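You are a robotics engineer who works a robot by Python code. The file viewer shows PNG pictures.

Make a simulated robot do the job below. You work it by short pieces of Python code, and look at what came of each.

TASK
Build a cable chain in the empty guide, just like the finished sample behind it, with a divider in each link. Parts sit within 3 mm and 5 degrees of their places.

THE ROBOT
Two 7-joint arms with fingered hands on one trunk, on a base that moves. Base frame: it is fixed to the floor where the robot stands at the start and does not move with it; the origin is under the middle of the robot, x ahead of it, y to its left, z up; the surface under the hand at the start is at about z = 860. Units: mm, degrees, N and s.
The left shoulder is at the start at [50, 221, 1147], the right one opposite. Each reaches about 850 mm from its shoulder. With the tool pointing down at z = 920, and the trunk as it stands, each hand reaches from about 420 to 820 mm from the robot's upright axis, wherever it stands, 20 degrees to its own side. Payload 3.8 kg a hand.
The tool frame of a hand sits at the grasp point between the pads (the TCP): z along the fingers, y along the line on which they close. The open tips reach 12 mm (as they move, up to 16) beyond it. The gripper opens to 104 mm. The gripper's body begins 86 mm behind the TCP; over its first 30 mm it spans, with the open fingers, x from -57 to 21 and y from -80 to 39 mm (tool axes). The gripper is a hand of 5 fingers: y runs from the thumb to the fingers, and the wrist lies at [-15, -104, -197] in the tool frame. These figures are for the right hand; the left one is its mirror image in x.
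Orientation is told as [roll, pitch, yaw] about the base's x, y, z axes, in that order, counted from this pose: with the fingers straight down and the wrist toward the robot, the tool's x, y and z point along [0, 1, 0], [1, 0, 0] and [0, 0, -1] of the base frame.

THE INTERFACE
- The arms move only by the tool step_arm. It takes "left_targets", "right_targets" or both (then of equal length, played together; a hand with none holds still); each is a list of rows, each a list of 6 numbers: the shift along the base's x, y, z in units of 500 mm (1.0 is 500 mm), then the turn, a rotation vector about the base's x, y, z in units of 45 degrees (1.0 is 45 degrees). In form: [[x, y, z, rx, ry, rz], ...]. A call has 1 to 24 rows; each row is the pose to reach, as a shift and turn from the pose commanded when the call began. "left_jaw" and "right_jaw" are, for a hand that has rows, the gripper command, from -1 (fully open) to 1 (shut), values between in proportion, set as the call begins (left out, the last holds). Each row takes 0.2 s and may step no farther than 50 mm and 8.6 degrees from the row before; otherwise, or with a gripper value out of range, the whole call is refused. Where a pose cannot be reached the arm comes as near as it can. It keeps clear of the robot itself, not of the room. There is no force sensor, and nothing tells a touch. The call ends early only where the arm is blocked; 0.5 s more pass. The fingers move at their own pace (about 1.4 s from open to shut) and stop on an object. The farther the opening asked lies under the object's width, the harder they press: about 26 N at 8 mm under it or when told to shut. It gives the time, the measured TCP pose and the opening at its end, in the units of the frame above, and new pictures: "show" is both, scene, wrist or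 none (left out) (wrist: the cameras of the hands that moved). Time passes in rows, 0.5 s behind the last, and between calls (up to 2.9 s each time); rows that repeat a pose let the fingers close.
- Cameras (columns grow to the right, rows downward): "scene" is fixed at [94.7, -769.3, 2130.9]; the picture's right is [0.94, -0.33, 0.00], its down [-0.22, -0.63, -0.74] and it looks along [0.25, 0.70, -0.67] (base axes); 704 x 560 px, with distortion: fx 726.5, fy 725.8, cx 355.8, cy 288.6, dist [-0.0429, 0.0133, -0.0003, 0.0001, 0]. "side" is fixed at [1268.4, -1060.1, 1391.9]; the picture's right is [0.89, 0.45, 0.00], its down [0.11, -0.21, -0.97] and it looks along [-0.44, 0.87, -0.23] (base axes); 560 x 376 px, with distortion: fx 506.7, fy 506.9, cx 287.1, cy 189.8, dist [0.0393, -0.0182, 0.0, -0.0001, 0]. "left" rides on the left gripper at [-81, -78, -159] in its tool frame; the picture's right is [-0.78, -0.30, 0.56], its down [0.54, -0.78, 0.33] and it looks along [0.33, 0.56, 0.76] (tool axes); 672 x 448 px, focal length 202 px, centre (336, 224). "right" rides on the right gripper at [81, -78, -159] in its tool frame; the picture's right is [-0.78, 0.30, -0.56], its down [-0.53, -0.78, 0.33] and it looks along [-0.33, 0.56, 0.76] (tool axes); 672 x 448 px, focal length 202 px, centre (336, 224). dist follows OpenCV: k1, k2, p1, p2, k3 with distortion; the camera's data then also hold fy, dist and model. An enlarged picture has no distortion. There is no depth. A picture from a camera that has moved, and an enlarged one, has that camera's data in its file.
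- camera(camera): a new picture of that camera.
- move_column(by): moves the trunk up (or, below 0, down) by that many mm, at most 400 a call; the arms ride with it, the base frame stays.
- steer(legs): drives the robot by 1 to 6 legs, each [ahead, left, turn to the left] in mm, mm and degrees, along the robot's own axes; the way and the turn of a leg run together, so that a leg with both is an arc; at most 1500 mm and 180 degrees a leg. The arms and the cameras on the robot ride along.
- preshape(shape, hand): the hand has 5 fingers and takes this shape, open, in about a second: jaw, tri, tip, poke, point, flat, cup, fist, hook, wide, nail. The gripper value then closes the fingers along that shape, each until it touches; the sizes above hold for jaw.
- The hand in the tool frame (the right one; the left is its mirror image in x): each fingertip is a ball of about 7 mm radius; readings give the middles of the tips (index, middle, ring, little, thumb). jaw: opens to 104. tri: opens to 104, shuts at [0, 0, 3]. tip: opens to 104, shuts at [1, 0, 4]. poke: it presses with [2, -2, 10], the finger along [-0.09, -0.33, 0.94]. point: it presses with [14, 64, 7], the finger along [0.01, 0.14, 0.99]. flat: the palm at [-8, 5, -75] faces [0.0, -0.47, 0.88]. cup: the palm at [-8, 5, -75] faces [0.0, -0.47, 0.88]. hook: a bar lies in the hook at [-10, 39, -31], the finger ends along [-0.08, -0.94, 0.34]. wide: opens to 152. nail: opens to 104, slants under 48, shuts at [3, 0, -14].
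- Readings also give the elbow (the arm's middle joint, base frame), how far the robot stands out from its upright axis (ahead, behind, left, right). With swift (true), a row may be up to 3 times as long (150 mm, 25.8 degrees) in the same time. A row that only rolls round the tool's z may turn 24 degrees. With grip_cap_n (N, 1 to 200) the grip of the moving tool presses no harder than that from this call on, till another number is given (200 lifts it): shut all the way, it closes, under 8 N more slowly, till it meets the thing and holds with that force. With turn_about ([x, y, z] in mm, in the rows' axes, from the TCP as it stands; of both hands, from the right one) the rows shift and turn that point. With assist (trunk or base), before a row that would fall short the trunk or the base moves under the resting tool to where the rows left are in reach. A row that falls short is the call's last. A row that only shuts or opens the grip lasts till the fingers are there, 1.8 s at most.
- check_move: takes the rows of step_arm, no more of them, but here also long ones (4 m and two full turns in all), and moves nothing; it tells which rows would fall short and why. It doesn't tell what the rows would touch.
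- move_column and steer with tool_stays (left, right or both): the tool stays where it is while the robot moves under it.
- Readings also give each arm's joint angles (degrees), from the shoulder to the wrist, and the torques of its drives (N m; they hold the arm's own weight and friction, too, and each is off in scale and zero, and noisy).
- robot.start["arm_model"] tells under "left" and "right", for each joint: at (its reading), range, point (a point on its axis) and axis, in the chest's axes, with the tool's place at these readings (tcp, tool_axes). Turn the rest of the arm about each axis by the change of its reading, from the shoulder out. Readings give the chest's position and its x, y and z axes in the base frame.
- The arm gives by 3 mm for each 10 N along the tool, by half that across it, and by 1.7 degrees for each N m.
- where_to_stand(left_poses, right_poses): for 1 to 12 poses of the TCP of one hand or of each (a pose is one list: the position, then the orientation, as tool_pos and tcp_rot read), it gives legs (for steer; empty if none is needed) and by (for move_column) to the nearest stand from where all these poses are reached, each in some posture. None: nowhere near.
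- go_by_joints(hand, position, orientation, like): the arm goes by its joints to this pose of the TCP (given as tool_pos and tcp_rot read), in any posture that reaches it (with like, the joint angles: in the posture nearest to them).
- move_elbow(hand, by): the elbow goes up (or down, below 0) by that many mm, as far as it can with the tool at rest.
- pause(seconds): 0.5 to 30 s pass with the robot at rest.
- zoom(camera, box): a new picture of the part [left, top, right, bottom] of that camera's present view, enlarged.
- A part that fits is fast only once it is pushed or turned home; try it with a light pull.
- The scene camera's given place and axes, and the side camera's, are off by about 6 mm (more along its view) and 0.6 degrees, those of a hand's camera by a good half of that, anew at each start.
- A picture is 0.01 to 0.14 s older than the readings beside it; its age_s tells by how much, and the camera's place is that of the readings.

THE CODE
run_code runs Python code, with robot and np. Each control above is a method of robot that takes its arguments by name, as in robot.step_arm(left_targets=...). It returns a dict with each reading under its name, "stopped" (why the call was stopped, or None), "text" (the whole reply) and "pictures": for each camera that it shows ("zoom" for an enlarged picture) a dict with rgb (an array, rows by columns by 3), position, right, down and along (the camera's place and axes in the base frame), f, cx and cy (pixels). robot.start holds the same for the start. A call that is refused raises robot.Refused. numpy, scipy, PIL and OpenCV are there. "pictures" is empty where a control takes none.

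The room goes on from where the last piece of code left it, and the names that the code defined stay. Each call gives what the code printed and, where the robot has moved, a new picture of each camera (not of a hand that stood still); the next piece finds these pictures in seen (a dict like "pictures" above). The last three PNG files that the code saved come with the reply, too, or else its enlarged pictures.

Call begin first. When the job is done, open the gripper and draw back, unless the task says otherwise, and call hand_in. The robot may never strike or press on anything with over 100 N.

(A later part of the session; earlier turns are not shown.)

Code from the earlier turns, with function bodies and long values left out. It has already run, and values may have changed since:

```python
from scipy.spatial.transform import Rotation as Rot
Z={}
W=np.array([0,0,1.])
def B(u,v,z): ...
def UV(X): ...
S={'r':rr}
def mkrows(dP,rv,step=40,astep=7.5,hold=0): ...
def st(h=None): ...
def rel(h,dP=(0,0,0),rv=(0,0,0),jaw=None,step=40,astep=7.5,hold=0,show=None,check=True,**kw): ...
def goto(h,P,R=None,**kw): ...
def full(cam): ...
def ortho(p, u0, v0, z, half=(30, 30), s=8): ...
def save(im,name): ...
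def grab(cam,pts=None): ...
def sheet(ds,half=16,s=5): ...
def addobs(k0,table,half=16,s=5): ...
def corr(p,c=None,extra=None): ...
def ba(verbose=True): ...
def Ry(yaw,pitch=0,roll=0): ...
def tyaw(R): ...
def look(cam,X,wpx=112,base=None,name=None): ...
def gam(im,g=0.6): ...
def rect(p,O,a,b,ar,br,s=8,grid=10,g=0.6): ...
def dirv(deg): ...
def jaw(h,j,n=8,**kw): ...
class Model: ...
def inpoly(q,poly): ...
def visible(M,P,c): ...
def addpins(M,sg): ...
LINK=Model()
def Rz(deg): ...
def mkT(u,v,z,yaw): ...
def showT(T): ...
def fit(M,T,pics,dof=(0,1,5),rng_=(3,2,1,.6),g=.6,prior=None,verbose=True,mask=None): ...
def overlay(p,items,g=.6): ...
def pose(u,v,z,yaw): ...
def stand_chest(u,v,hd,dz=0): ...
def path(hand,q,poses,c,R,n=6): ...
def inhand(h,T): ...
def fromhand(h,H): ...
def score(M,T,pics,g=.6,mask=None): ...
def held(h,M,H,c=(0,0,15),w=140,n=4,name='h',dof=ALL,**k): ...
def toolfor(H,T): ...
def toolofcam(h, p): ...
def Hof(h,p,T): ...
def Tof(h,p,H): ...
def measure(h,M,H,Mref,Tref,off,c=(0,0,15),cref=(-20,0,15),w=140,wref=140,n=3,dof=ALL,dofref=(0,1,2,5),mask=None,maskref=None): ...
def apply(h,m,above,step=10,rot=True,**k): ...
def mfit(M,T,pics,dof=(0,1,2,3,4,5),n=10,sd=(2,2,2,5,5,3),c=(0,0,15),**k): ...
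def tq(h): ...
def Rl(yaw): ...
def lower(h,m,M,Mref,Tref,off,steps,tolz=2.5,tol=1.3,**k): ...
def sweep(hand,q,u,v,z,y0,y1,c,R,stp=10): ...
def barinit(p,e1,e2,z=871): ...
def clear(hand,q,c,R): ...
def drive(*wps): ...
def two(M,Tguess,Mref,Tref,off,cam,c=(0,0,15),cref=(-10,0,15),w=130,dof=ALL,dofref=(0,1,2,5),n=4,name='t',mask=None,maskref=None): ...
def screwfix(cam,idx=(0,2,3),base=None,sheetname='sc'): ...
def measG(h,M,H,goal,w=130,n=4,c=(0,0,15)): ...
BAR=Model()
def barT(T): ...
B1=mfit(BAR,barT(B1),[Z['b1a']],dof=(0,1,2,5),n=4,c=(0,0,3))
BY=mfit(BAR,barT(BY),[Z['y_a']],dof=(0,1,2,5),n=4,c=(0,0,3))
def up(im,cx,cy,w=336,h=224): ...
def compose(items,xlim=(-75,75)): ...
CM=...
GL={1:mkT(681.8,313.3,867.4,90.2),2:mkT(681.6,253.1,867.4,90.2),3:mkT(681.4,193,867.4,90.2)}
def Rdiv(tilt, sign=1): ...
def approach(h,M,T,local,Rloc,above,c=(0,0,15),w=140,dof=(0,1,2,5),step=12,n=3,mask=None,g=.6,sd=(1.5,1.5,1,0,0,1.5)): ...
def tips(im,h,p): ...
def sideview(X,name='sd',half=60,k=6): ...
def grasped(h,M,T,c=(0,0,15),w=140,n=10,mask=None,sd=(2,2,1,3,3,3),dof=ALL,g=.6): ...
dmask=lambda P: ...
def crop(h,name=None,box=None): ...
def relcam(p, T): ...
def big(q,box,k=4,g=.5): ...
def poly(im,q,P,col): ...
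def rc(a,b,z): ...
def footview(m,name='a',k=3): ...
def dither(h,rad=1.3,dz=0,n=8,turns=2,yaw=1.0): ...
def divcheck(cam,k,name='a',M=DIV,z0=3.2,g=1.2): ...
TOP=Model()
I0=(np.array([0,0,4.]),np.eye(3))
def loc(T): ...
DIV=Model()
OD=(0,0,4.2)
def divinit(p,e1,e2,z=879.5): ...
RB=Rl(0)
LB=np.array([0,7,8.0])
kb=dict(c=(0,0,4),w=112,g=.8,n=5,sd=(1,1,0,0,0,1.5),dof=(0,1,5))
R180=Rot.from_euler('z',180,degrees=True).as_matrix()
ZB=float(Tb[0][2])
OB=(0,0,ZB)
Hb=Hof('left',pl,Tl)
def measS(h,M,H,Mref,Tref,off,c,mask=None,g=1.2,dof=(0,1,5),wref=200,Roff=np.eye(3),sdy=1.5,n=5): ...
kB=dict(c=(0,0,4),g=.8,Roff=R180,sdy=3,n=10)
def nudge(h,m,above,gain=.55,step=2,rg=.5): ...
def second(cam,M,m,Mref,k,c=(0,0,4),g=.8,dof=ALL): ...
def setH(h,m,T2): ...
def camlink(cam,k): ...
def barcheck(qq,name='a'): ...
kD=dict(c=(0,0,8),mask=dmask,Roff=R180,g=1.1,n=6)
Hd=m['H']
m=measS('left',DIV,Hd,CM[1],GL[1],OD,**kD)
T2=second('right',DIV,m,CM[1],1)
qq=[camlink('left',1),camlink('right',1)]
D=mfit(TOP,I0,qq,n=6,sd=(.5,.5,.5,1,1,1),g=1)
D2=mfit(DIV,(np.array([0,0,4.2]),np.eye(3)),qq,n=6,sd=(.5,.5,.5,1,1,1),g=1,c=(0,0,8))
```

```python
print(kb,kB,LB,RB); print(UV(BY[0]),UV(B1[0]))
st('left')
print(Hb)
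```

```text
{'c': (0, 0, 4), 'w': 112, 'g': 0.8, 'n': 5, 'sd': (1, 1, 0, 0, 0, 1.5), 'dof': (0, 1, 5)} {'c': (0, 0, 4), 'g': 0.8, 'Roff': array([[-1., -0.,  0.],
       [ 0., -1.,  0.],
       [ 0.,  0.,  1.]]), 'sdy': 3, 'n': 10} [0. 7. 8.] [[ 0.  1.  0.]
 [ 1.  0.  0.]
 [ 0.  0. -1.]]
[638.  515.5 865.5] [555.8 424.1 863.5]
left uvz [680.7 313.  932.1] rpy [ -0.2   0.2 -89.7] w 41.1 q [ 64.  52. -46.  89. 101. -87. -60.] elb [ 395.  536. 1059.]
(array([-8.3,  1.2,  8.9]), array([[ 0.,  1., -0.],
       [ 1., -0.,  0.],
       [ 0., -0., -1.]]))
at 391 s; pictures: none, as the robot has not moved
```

```python
goto('right',B(599,39,952),Ry(45),step=25)
rel('left',W*25,jaw=0.38,step=20)
T=BY
tgt=T[0]+T[1]@LB
goto('left',np.r_[tgt[:2],957],T[1]@RB,step=30,astep=6)
st()
```

```text
left uvz [638.6 520.5 957.6] rpy [  0.3  -0.5 -19.7] w 33.8 q [ 44. 101. -41. 110. 102. -46. -10.] elb [ 219.  613. 1191.]
right uvz [599.5  40.1 951.7] rpy [ 0.2  0.3 44.6] w 39.5 q [102.  56. -95. 128.  72. -55.  33.] elb [ 407. -348. 1162.]
at 396 s; pictures: scene, right, left, side
```

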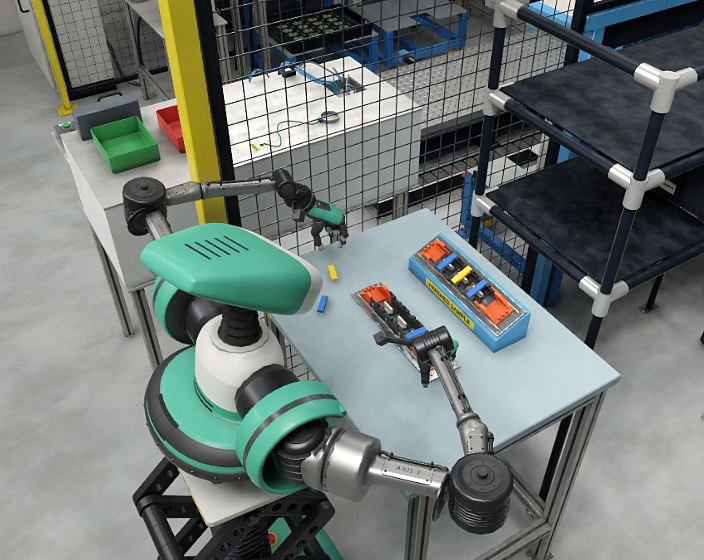

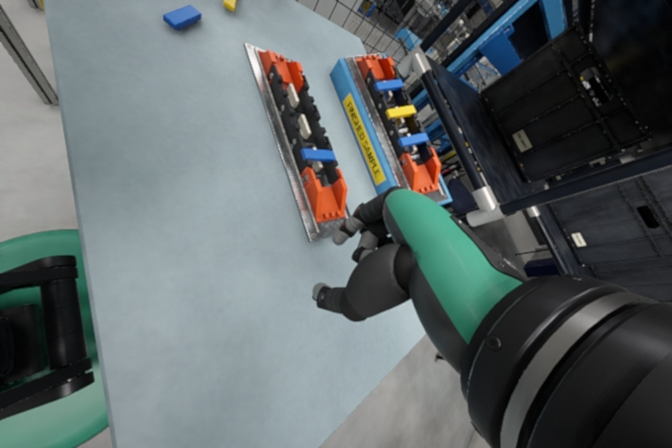

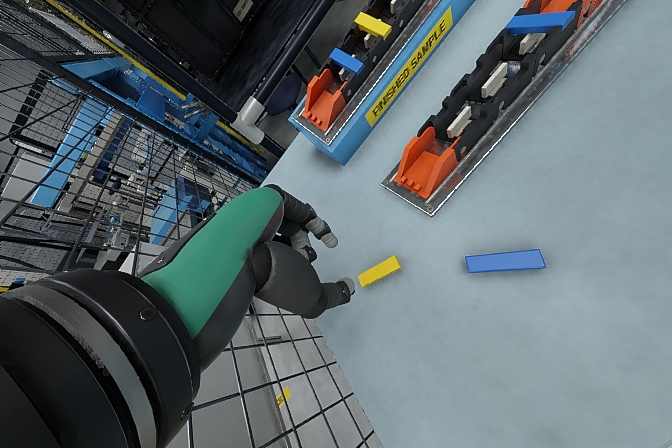

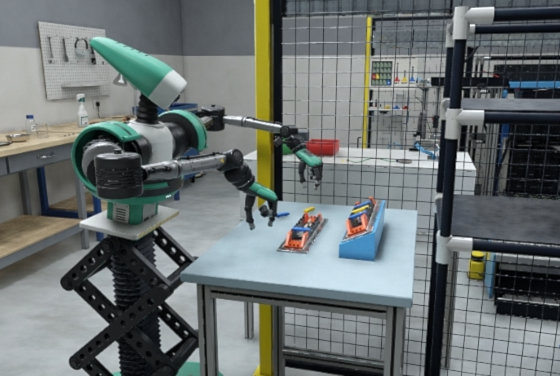

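```python
T=(np.r_[BY[0][:2],864.8],BY[1])
T=approach('left',BAR,T,LB,RB,25,**{**kb,'sd':(2,2,0,0,0,2),'n':10}); pa=Z['ap']
T=approach('left',BAR,T,LB,RB,None,**kb); pb=Z['ap']
Tj=mfit(BAR,T,[pa,pb],dof=(0,1,2,5),n=6,sd=(1,1,1.5,0,0,1),c=(0,0,4),g=.8)
st('left')
```

```text
[4.00 x6/10] uvz [638.38 516.15 864.8 ] roll 0.0 pitch 0.0 yaw -19.4 n 279 inl 0.90 med 0.08
   tool off (part frame) [-1.7 -1.1 84.3] [ 0.1 -0.4 -0.3]
[3.55 x3/5] uvz [639.58 515.47 864.8 ] roll 0.0 pitch 0.0 yaw -19.3 n 251 inl 0.90 med 0.09
   tool off (part frame) [ 1.6  1.6 24.2] [-0.3  0.3 -0.4]
[3.25 x6/6] uvz [640.41 515.83 863.3 ] roll 0.0 pitch 0.0 yaw -19.5 n 509 inl 0.82 med 0.08
left uvz [644.  523.  896.9] rpy [ -0.2   0.3 -19.8] w 33.8 q [ 40.  97. -45. 107.  98. -40. -10.] elb [ 235.  612. 1169.]
at 397 s; pictures: scene, left, side, ap.png
```

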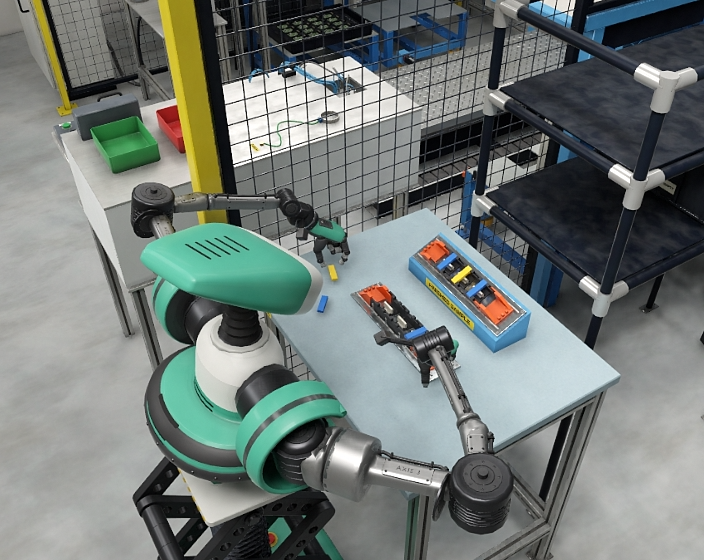

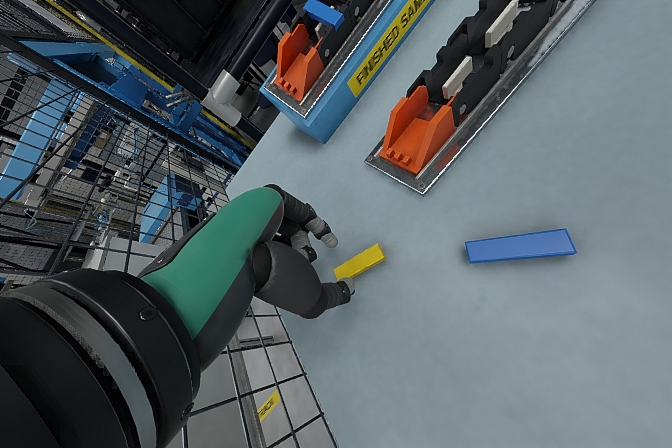

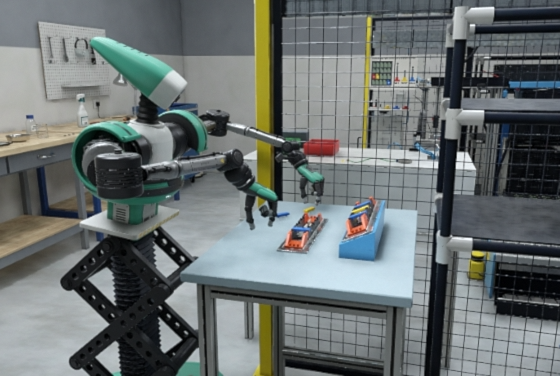

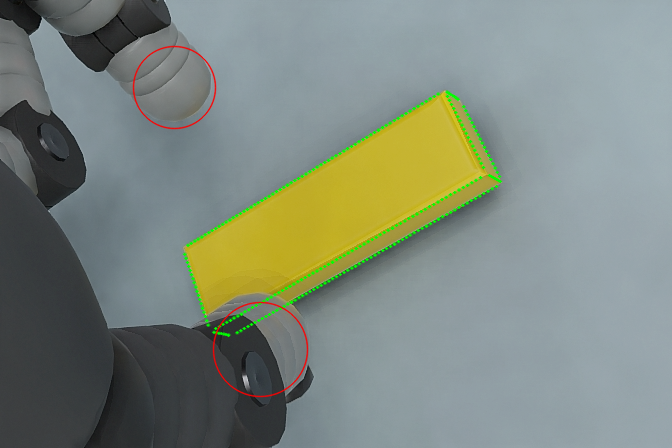

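```python
T=(np.r_[T[0][:2],864.3],T[1])
T=approach('left',BAR,T,LB,RB,7,**kb,step=6)
T=approach('left',BAR,T,LB,RB,0.3,**kb,step=3)
T=approach('left',BAR,T,LB,RB,None,**kb)
st('left'); print(S['r']['text'])
```

```text
[3.56 x4/5] uvz [639.85 515.53 864.3 ] roll 0.0 pitch 0.0 yaw -19.3 n 253 inl 0.92 med 0.09
   tool off (part frame) [ 1.4  1.4 24.7] [-0.3  0.3 -0.4]
[4.00 x5/5] uvz [638.72 516.18 864.3 ] roll 0.0 pitch 0.0 yaw -19.3 n 279 inl 0.96 med 0.10
   tool off (part frame) [-0.4 -0.9  7.5] [0.3 0.1 0.1]
[3.99 x5/5] uvz [639.08 516.07 864.3 ] roll 0.0 pitch 0.0 yaw -19.4 n 279 inl 0.92 med 0.11
   tool off (part frame) [ 0.3  0.9 -0.4] [-0.1  0.2  0.2]
left uvz [640.8 523.  872.8] rpy [ -0.2   0.2 -19.2] w 33.8 q [ 38.  95. -46. 106.  96. -37. -10.] elb [ 236.  615. 1164.]
clock: 398.9
left_tool_pos: [522.0, 641.6, 872.8]
left_tcp_rot: [-0.2, 0.2, -7.5]
left_gripper_width: 33.8
left_shape: tip
left_fingertips: [[-0.1, 23.0, 4.4], [9.0, -4.5, -46.7], [25.2, -6.4, -54.9], [36.3, -7.7, -62.1], [0.2, -23.8, 3.3]]
left_joint angles: [38.0, 95.4, -46.5, 106.5, 96.1, -36.7, -9.7]
left_joint torques: [8.05, 10.96, 7.08, -0.64, 0.14, 0.77, -0.16]
left_elbow: [106.6, 649.9, 1164.5]
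right_tool_pos: [579.3, 160.4, 951.5]
right_tcp_rot: [0.2, 0.3, 56.3]
right_gripper_width: 39.5
right_shape: tip
right_fingertips: [[0.5, 28.2, 4.2], [-8.5, -4.7, -46.9], [-24.3, -6.9, -55.8], [-36.8, -7.6, -62.0], [-0.6, -28.5, 3.7]]
right_joint angles: [102.4, 56.3, -94.9, 128.2, 72.3, -55.4, 33.4]
right_joint torques: [11.81, -1.79, 8.18, -0.42, -0.36, 0.54, 0.11]
right_elbow: [469.3, -258.9, 1162.4]
left joints allow a turn about the tool's z of: [160.0, -170.0]
trunk travel left (down, up): [-229.0, 227.0]
robot x, y, heading: [147.9, 134.6, 11.5]
stands out: [517.0, 387.0, 573.0, 509.0]
chest position: [158.2, 135.5, 1156.1]
chest axes: [[0.9703, 0.1994, -0.1371], [-0.2014, 0.9795, -0.0001], [0.1343, 0.0277, 0.9906]]
at 399 s; pictures: scene, left, side, ap.png
```

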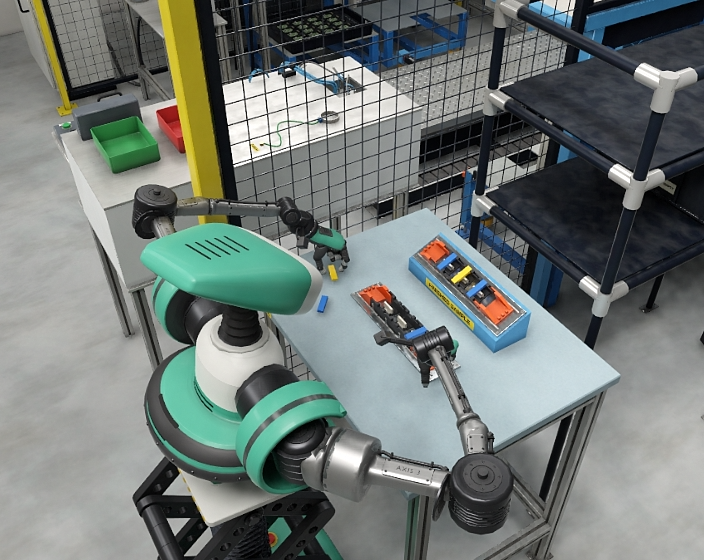

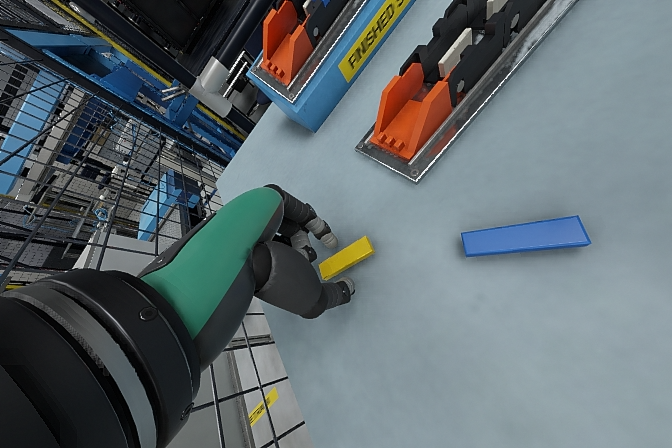

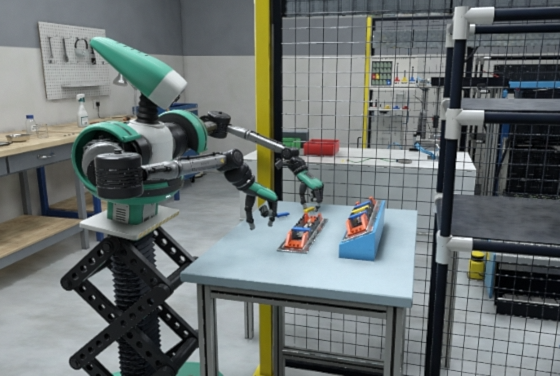

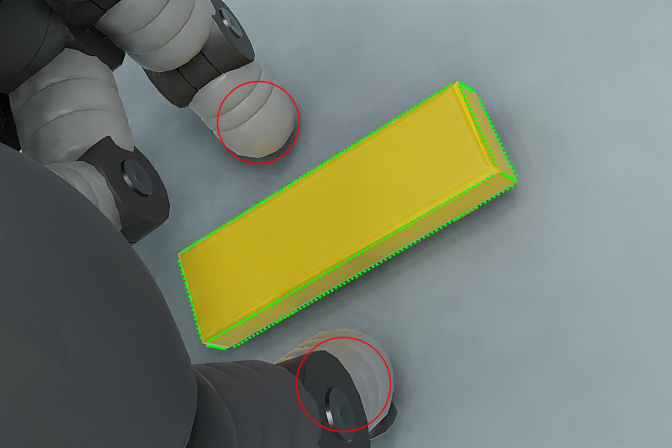

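```python
jaw('left',0.95,8,grip_cap_n=8)
Hb=grasped('left',BAR,T,c=(0,0,4),w=112,dof=(0,1,5),sd=(1,1,0,0,0,2),g=.8)
st('left')
rel('left',W*25,step=6)
Hb=grasped('left',BAR,fromhand('left',Hb),c=(0,0,4),w=112,dof=(0,1,5),sd=(1,1,0,0,0,2),g=.8)
st('left')
```

```text
[3.04 x9/10] uvz [639.92 515.92 864.3 ] roll 0.0 pitch 0.0 yaw -20.2 n 225 inl 0.86 med 0.11
H [-7.5  0.6  7.7]
left uvz [640.9 522.8 872.9] rpy [ -0.1   0.2 -19.2] w 15.0 q [ 38.  95. -46. 107.  96. -37. -10.] elb [ 236.  615. 1164.]
[3.06 x8/10] uvz [639.83 515.82 889.69] roll -0.1 pitch -0.0 yaw -19.7 n 222 inl 0.77 med 0.14
H [-7.7  0.1  6.8]
left uvz [641.7 523.6 897.4] rpy [ -0.1   0.2 -19.2] w 15.0 q [ 40.  97. -45. 108.  98. -40. -10.] elb [ 231.  613. 1175.]
at 403 s; pictures: scene, left, side, ap.png
```

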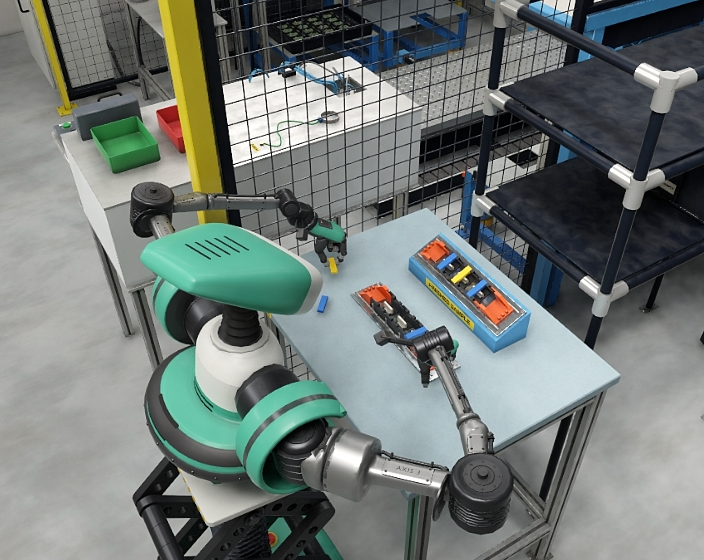

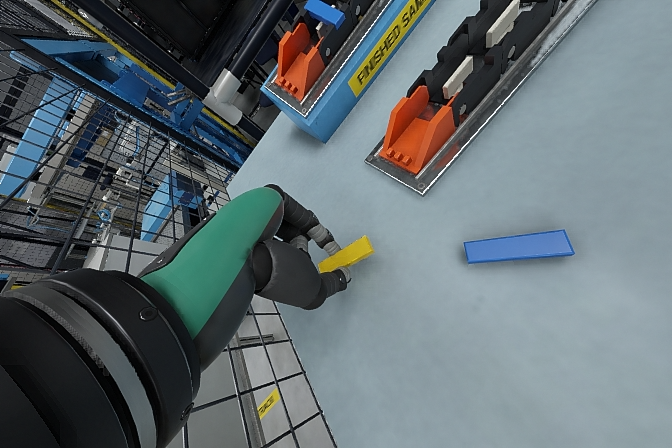

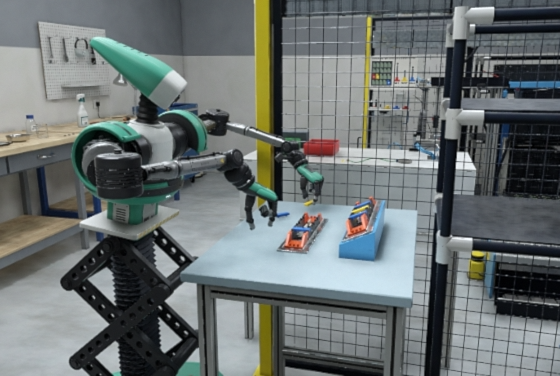

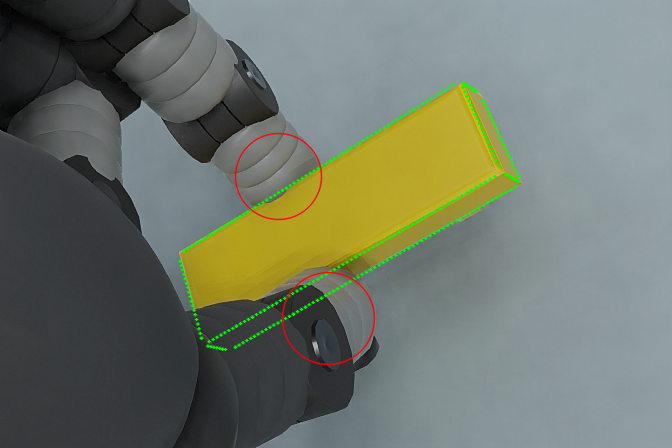

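```python
rel('left',W*58,step=15)
k=2
P,R=toolfor(Hb,(GL[k][0]+W*ZB,GL[k][1]@R180))
goto('left',np.r_[P[:2],955],R,step=20,astep=4)
goto('left',P+W*28,R,step=10)
st('left')
m=measS('left',BAR,Hb,CM[k],GL[k],OB,**kB)
T2=second('right',BAR,m,CM[k],k)
```

```text
left uvz [688.1 253.3 925.8] rpy [ -0.3   0.2 -89.4] w 15.0 q [ 64.  44. -47.  89.  95. -85. -53.] elb [ 419.  509. 1042.]
[3.09 x10/10] uvz [680.27 251.71 917.94] roll -0.3 pitch -0.1 yaw -90.0 n 219 inl 0.85 med 0.07
[2.62 x3/4] uvz [682.03 252.33 866.71] roll 0.0 pitch 0.0 yaw 89.8 n 1633 inl 0.75 med 0.13
uvz [682.14 252.29 866.71] roll 0.0 pitch 0.0 yaw 89.8 n 688 inl 0.81 med 0.12
H [-7.9 -0.   6.8] slip [-0.2 -0.1  0. ] [0.  0.  0.2] | to go uvz [  1.87   0.57 -28.18] rot [ 0.1 -0.3 -0.3]
[2.43 x8/8] uvz [682.44 253.03 866.23] roll 0.0 pitch 0.0 yaw 89.7 n 1223 inl 0.74 med 0.18
uvz [-0.48  1.79 50.67] roll 0.3 pitch -0.1 yaw 168.9 n 447 inl 0.83 med 0.10
[(np.float64(6.22), np.float64(-1.0)), (np.float64(6.21), np.float64(0.0)), (np.float64(6.21), np.float64(1.0)), (np.float64(6.19), np.float64(-3.0))] in link frame [-0.83  1.65 50.67] [   0.3   -0.1 -179.4]
at 409 s; pictures: scene, left, side, m.png, s2.png
```

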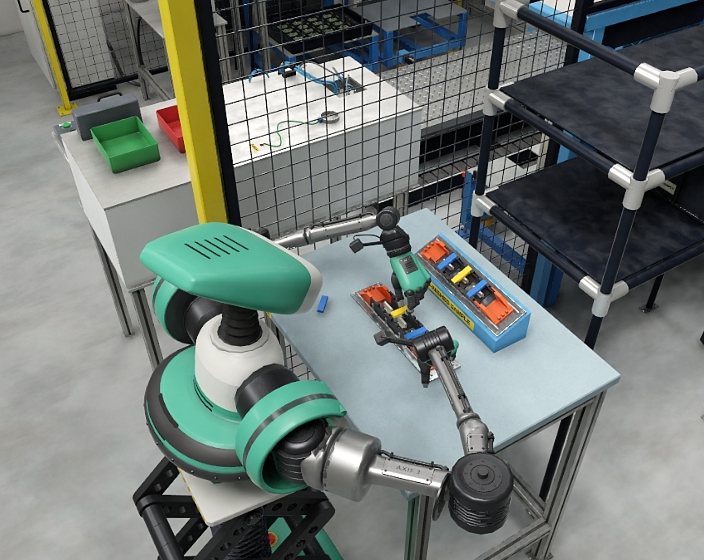

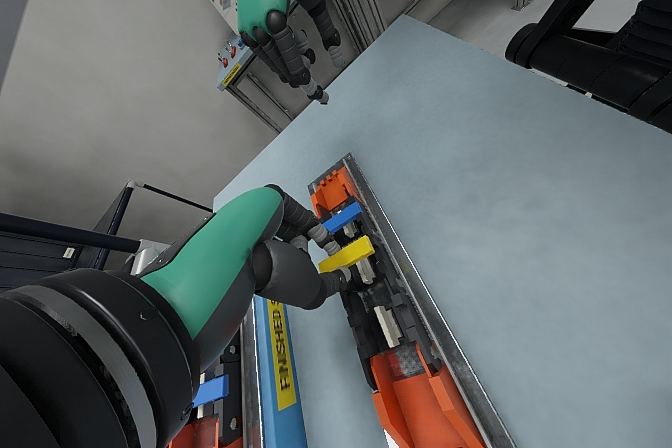

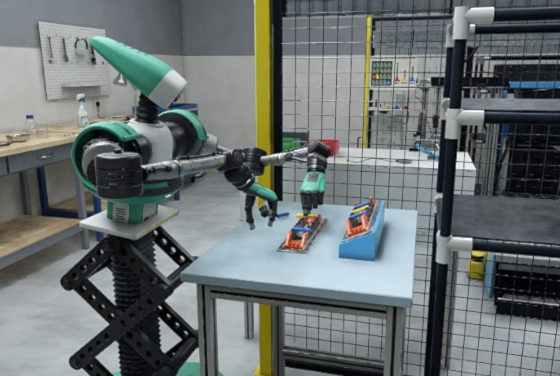

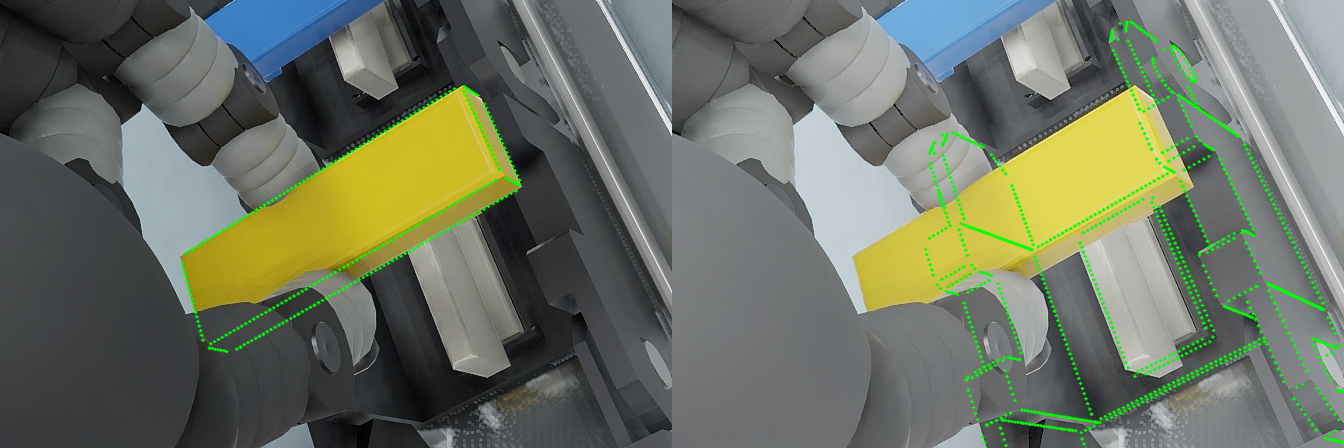

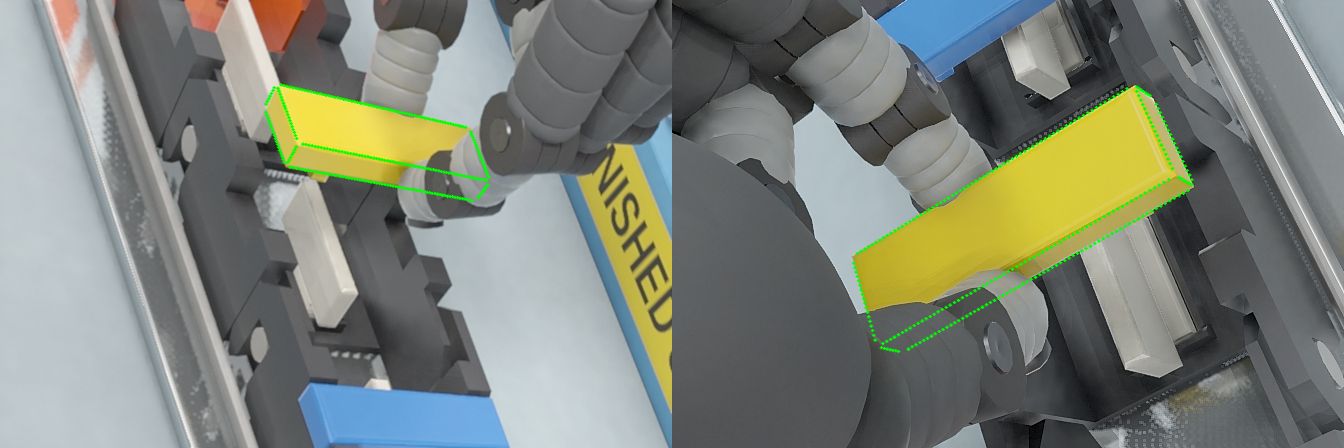

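```python
m=setH('left',m,T2); Hb=m['H']
nudge('left',m,15,gain=.6,step=5)
m=measS('left',BAR,Hb,CM[k],GL[k],OB,**kB); Hb=m['H']
nudge('left',m,8.8,gain=.6,step=3)
m=measS('left',BAR,Hb,CM[k],GL[k],OB,**kB)
T2=second('right',BAR,m,CM[k],k)
```

```text
H [-7.7  0.2  7.4] d [  1.7   0.8 -27.6]
[3.14 x8/10] uvz [681.55 252.58 906.36] roll 0.5 pitch -0.2 yaw -91.4 n 221 inl 0.88 med 0.09
[2.38 x2/4] uvz [682.2  251.79 866.92] roll 0.0 pitch 0.0 yaw 89.7 n 1543 inl 0.72 med 0.14
uvz [682.21 251.91 866.92] roll 0.0 pitch 0.0 yaw 89.7 n 574 inl 0.86 med 0.09
H [-7.3  0.1  7.4] slip [ 0.4 -0.1 -0. ] [0.  0.  1.7] | to go uvz [  0.66  -0.67 -16.39] rot [0.2 0.5 1.1]
[3.14 x10/10] uvz [683.81 250.22 898.58] roll 0.6 pitch -0.1 yaw -91.7 n 222 inl 0.87 med 0.11
[2.32 x1/4] uvz [683.12 250.75 867.21] roll 0.0 pitch 0.0 yaw 89.7 n 1514 inl 0.73 med 0.14
uvz [683.17 250.84 867.21] roll 0.0 pitch 0.0 yaw 89.7 n 572 inl 0.85 med 0.09
H [-7.3  0.2  7.4] slip [-0.   0.1 -0. ] [0.  0.  0.3] | to go uvz [-0.63  0.62 -8.31] rot [0.2 0.6 1.4]
[2.26 x8/8] uvz [682.43 253.1  866.14] roll 0.0 pitch 0.0 yaw 89.7 n 1141 inl 0.74 med 0.17
uvz [-0.65 -0.61 31.22] roll 0.8 pitch 2.8 yaw 167.1 n 444 inl 0.80 med 0.11
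[(np.float64(6.31), np.float64(-2.0)), (np.float64(6.3), np.float64(-1.0)), (np.float64(6.26), np.float64(0.0)), (np.float64(6.26), np.float64(1.0))] in link frame [-0.51 -0.72 31.22] [  0.8   2.8 178.7]
at 412 s; pictures: scene, left, side, m.png, s2.png
```

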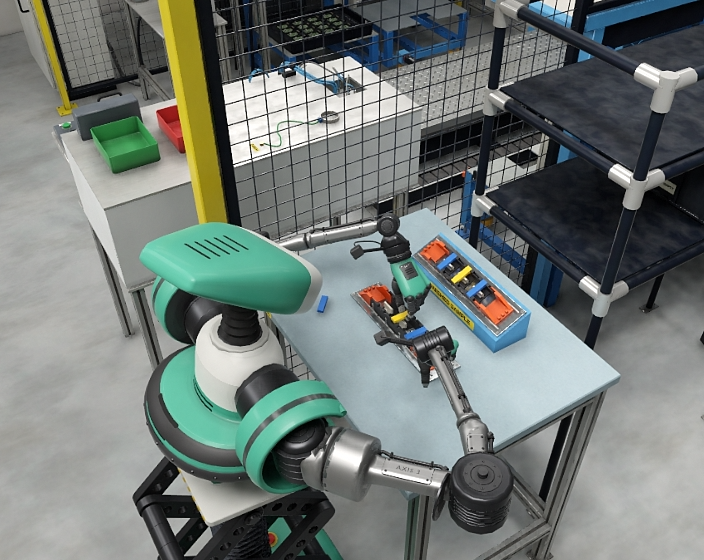

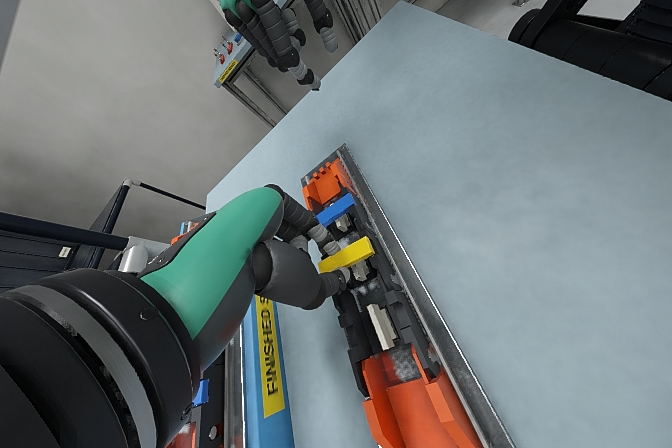

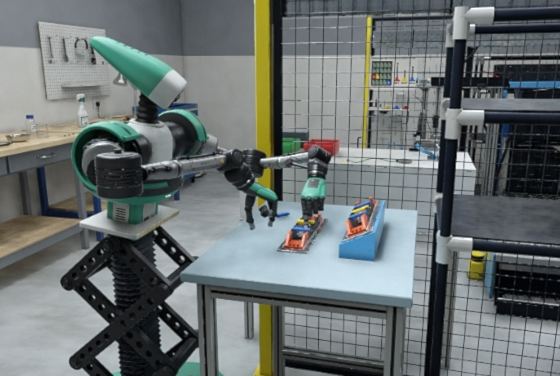

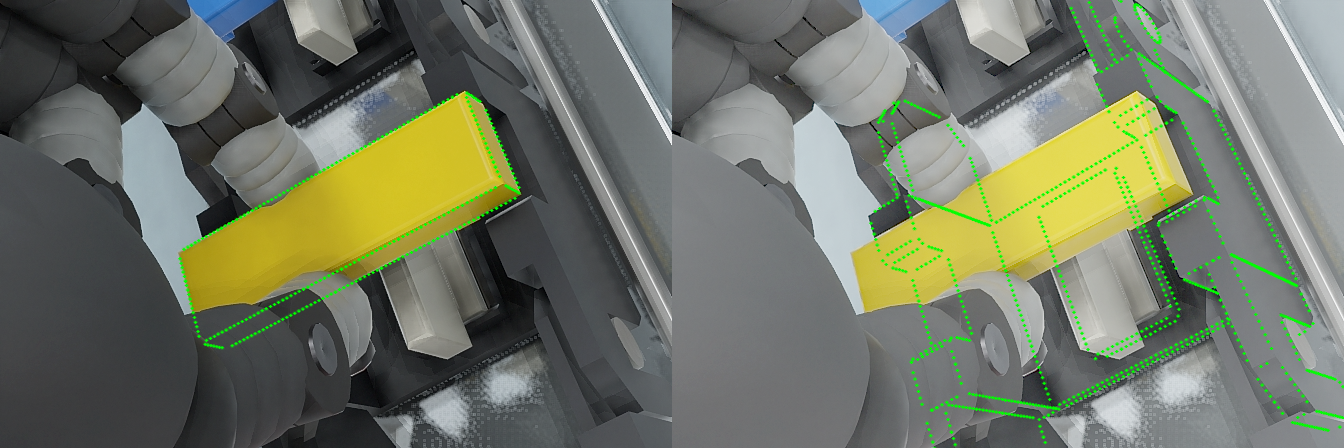

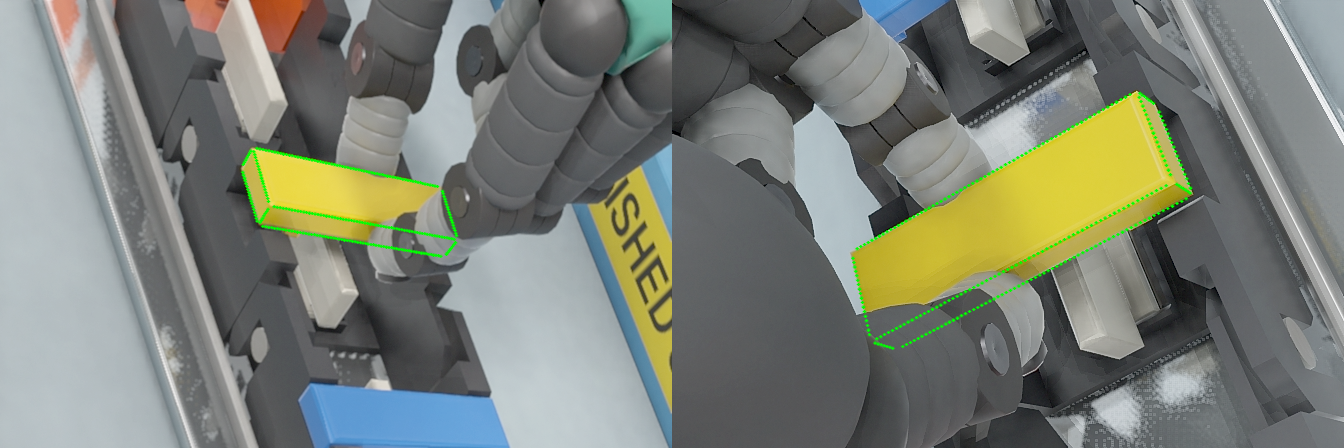

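```python
m=setH('left',m,T2); Hb=m['H']
nudge('left',m,4,gain=.55,step=2)
m=measS('left',BAR,Hb,CM[k],GL[k],OB,**kB)
T2=second('right',BAR,m,CM[k],k)
st('left')
```

```text
H [-7.2  0.1  7.5] d [-0.7  0.5 -8.2]
[3.15 x9/10] uvz [683.37 250.15 894.35] roll 1.2 pitch 2.5 yaw -90.7 n 227 inl 0.83 med 0.08
[1.84 x1/4] uvz [681.67 252.2  867.12] roll 0.0 pitch 0.0 yaw 90.7 n 1159 inl 0.66 med 0.16
uvz [681.84 252.05 867.12] roll 0.0 pitch -0.0 yaw 90.7 n 419 inl 0.77 med 0.11
H [-7.2  0.2  7.5] slip [-0.1  0.1  0. ] [-0.  -0.   0.1] | to go uvz [-1.54  1.9  -4.18] rot [-2.5  1.2  1.4]
[2.30 x6/8] uvz [682.29 252.61 866.42] roll 0.0 pitch 0.0 yaw 89.7 n 1196 inl 0.69 med 0.17
uvz [-1.78 -1.03 27.99] roll 2.2 pitch 2.4 yaw 167.5 n 420 inl 0.75 med 0.13
[(np.float64(5.84), np.float64(0.0)), (np.float64(5.82), np.float64(1.0)), (np.float64(5.69), np.float64(2.0)), (np.float64(5.54), np.float64(3.0))] in link frame [-1.54 -1.37 27.99] [  2.2   2.4 179.1]
left uvz [690.7 253.2 901.4] rpy [  0.1  -0.1 -88.3] w 15.0 q [ 62.  44. -47.  89.  94. -82. -54.] elb [ 414.  509. 1034.]
at 413 s; pictures: scene, left, side, m.png, s2.png
```

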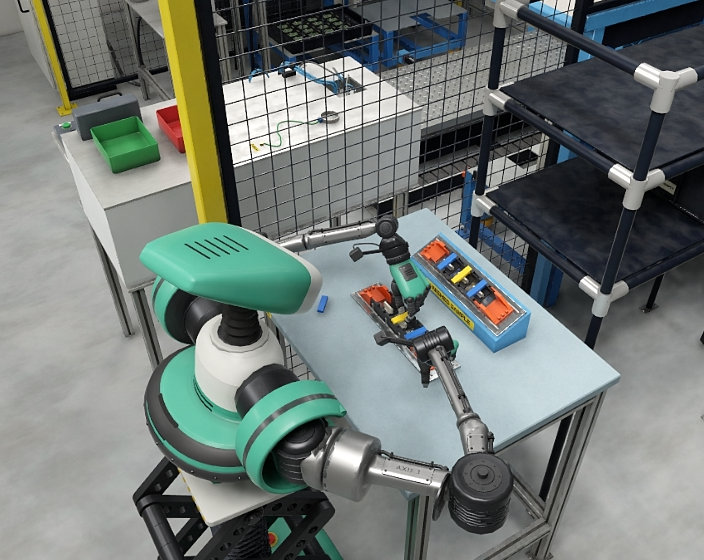

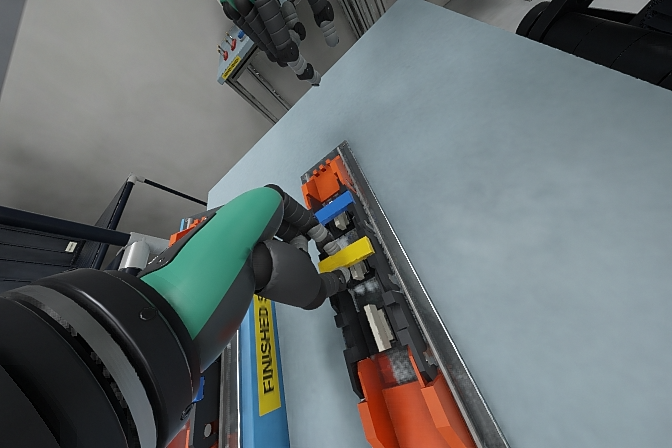

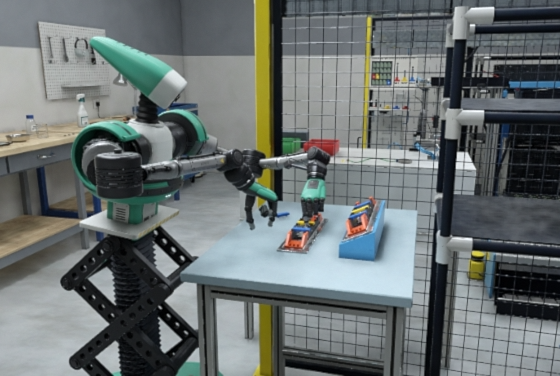

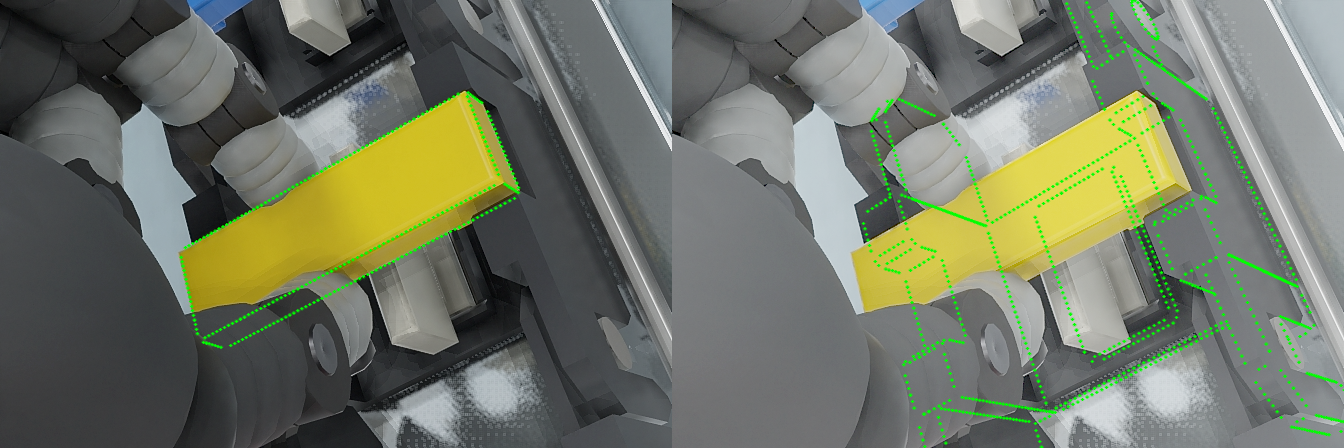

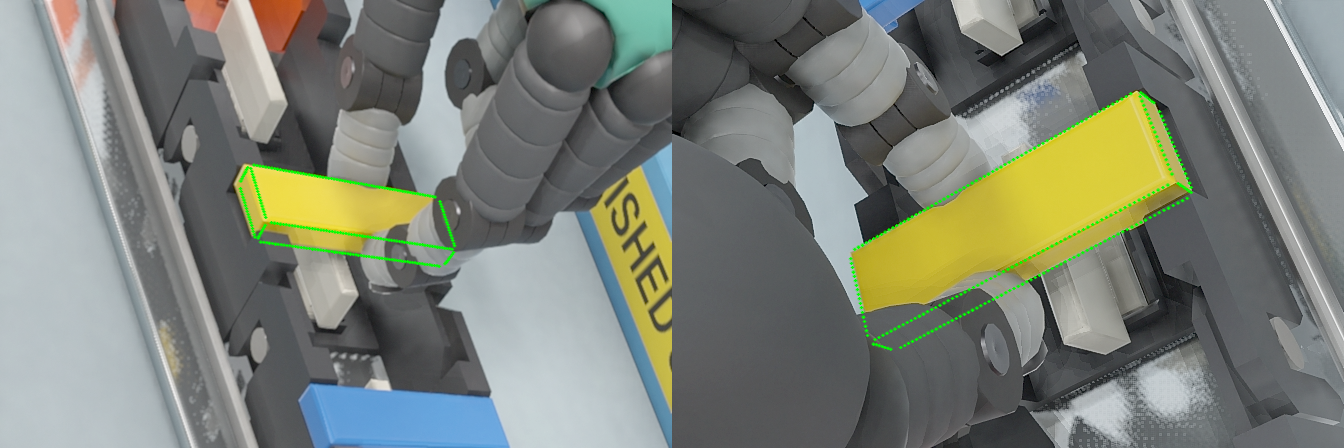

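```python
def relink(m,k,n=14):
    F0=(B(682.8,UV(GL[k][0])[1]-1.6,867.15),GL[k][1])
    F=mfit(CM[k],F0,[m['p2']],dof=(0,1,2,5),n=n,sd=(1.2,1.2,.7,1,1,.5))
    F=Tof('left',m['p'],Hof('left',m['p2'],F))
    F=mfit(LINK,F,[m['p']],dof=(0,1),n=8,sd=(.8,.8,0,0,0,0),g=.45)
    m=dict(m); m['F']=F; m['G']=(F[0]+F[1]@np.array(OB,float),F[1]@R180)
    m['d']=UV(m['G'][0]-m['T'][0]); m['rv']=Rot.from_matrix(m['G'][1]@m['T'][1].T).as_rotvec()
    print('to go',m['d'].round(2),np.degrees(UV(m['rv'])).round(1))
    save(np.hstack([overlay(m['p'],[(BAR,m['T'])],.8),overlay(m['p'],[(LINK,F)],.45)]),'m')
    return m
m=relink(m,2)
T2=second('right',BAR,m,CM[k],k)
```

```text
[2.37 x8/14] uvz [682.57 250.38 867.66] roll 0.0 pitch 0.0 yaw 89.6 n 1466 inl 0.74 med 0.13
[1.65 x6/8] uvz [682.67 250.39 867.65] roll -0.0 pitch -0.0 yaw 89.6 n 568 inl 0.85 med 0.07
to go [-0.7  0.2 -3.6] [-2.5  1.2  0.3]
[2.31 x6/8] uvz [682.32 252.66 866.36] roll 0.0 pitch 0.0 yaw 89.7 n 1191 inl 0.69 med 0.17
uvz [-0.39 -0.71 26.78] roll 1.8 pitch 2.1 yaw 168.3 n 430 inl 0.80 med 0.08
[(np.float64(6.19), np.float64(0.0)), (np.float64(6.18), np.float64(-1.0)), (np.float64(6.18), np.float64(1.0)), (np.float64(6.16), np.float64(2.0))] in link frame [-0.23 -0.77 26.78] [  1.8   2.1 180. ]
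at 413 s; pictures: m.png, s2.png
```

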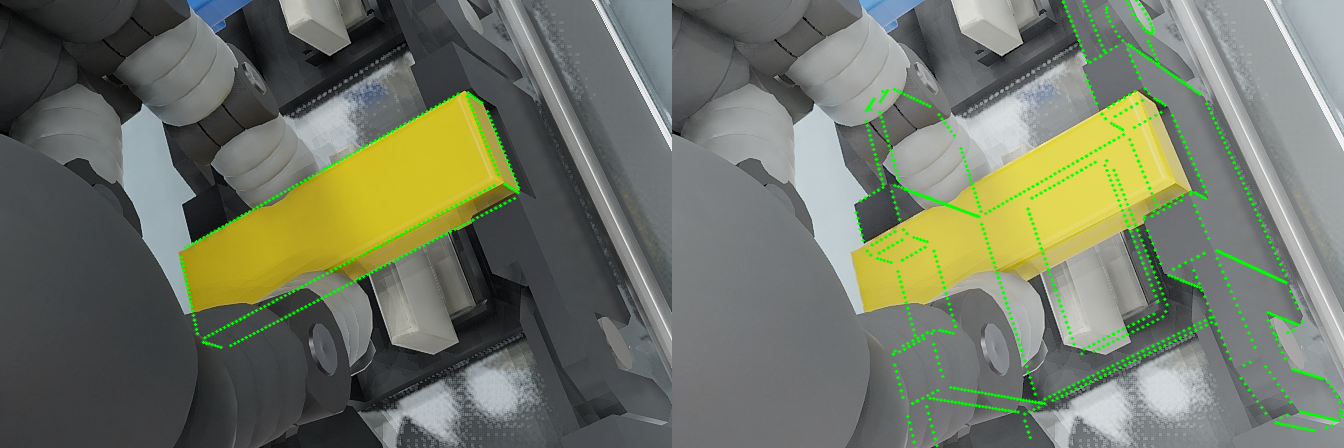

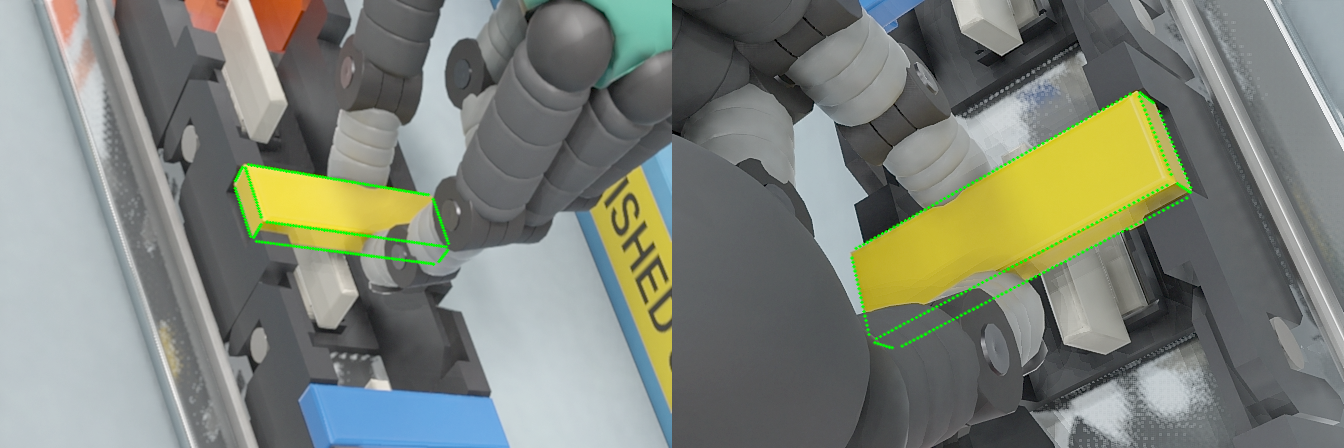

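```python
m=setH('left',m,T2); Hb=m['H']
rel('left',B(-0.5,0.1,-4.0),step=1.5,hold=1)
m=measS('left',BAR,Hb,CM[k],GL[k],OB,**kB)
m=relink(m,2)
T2=second('right',BAR,m,CM[k],k)
st('left')
```

```text
H [-7.2  0.2  7.4] d [-0.8  0.2 -3.7]
[2.92 x9/10] uvz [681.82 251.14 890.27] roll 1.7 pitch 2.2 yaw -88.6 n 220 inl 0.82 med 0.08
[2.12 x1/4] uvz [681.93 251.42 867.26] roll 0.0 pitch 0.0 yaw 90.2 n 1409 inl 0.71 med 0.13
uvz [681.84 251.4  867.26] roll 0.0 pitch 0.0 yaw 90.2 n 572 inl 0.84 med 0.09
H [-7.1  0.6  7.4] slip [0.1 0.5 0. ] [ 0.   0.  -1.7] | to go uvz [0.02 0.26 0.04] rot [-2.2  1.7 -1.1]
[2.29 x8/14] uvz [682.04 251.46 867.6 ] roll 0.0 pitch 0.0 yaw 89.9 n 1484 inl 0.66 med 0.16
[1.63 x2/8] uvz [681.7  251.49 867.6 ] roll 0.0 pitch 0.0 yaw 89.9 n 593 inl 0.77 med 0.13
to go [-0.1  0.3  0.4] [-2.2  1.7 -1.4]
[2.33 x7/8] uvz [682.07 252.49 866.2 ] roll 0.0 pitch 0.0 yaw 89.8 n 1222 inl 0.69 med 0.18
uvz [-0.11  0.36 23.08] roll -0.1 pitch 1.9 yaw 168.9 n 415 inl 0.84 med 0.10
[(np.float64(5.96), np.float64(0.0)), (np.float64(5.96), np.float64(-1.0)), (np.float64(5.74), np.float64(1.0)), (np.float64(5.73), np.float64(2.0))] in link frame [-0.18  0.33 23.08] [  -0.1    1.9 -179.5]
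left uvz [687.3 252.9 897.5] rpy [  0.1  -0.1 -88.3] w 14.4 q [ 62.  45. -49.  89.  95. -81. -55.] elb [ 414.  511. 1038.]
at 414 s; pictures: scene, left, side, m.png, s2.png
```

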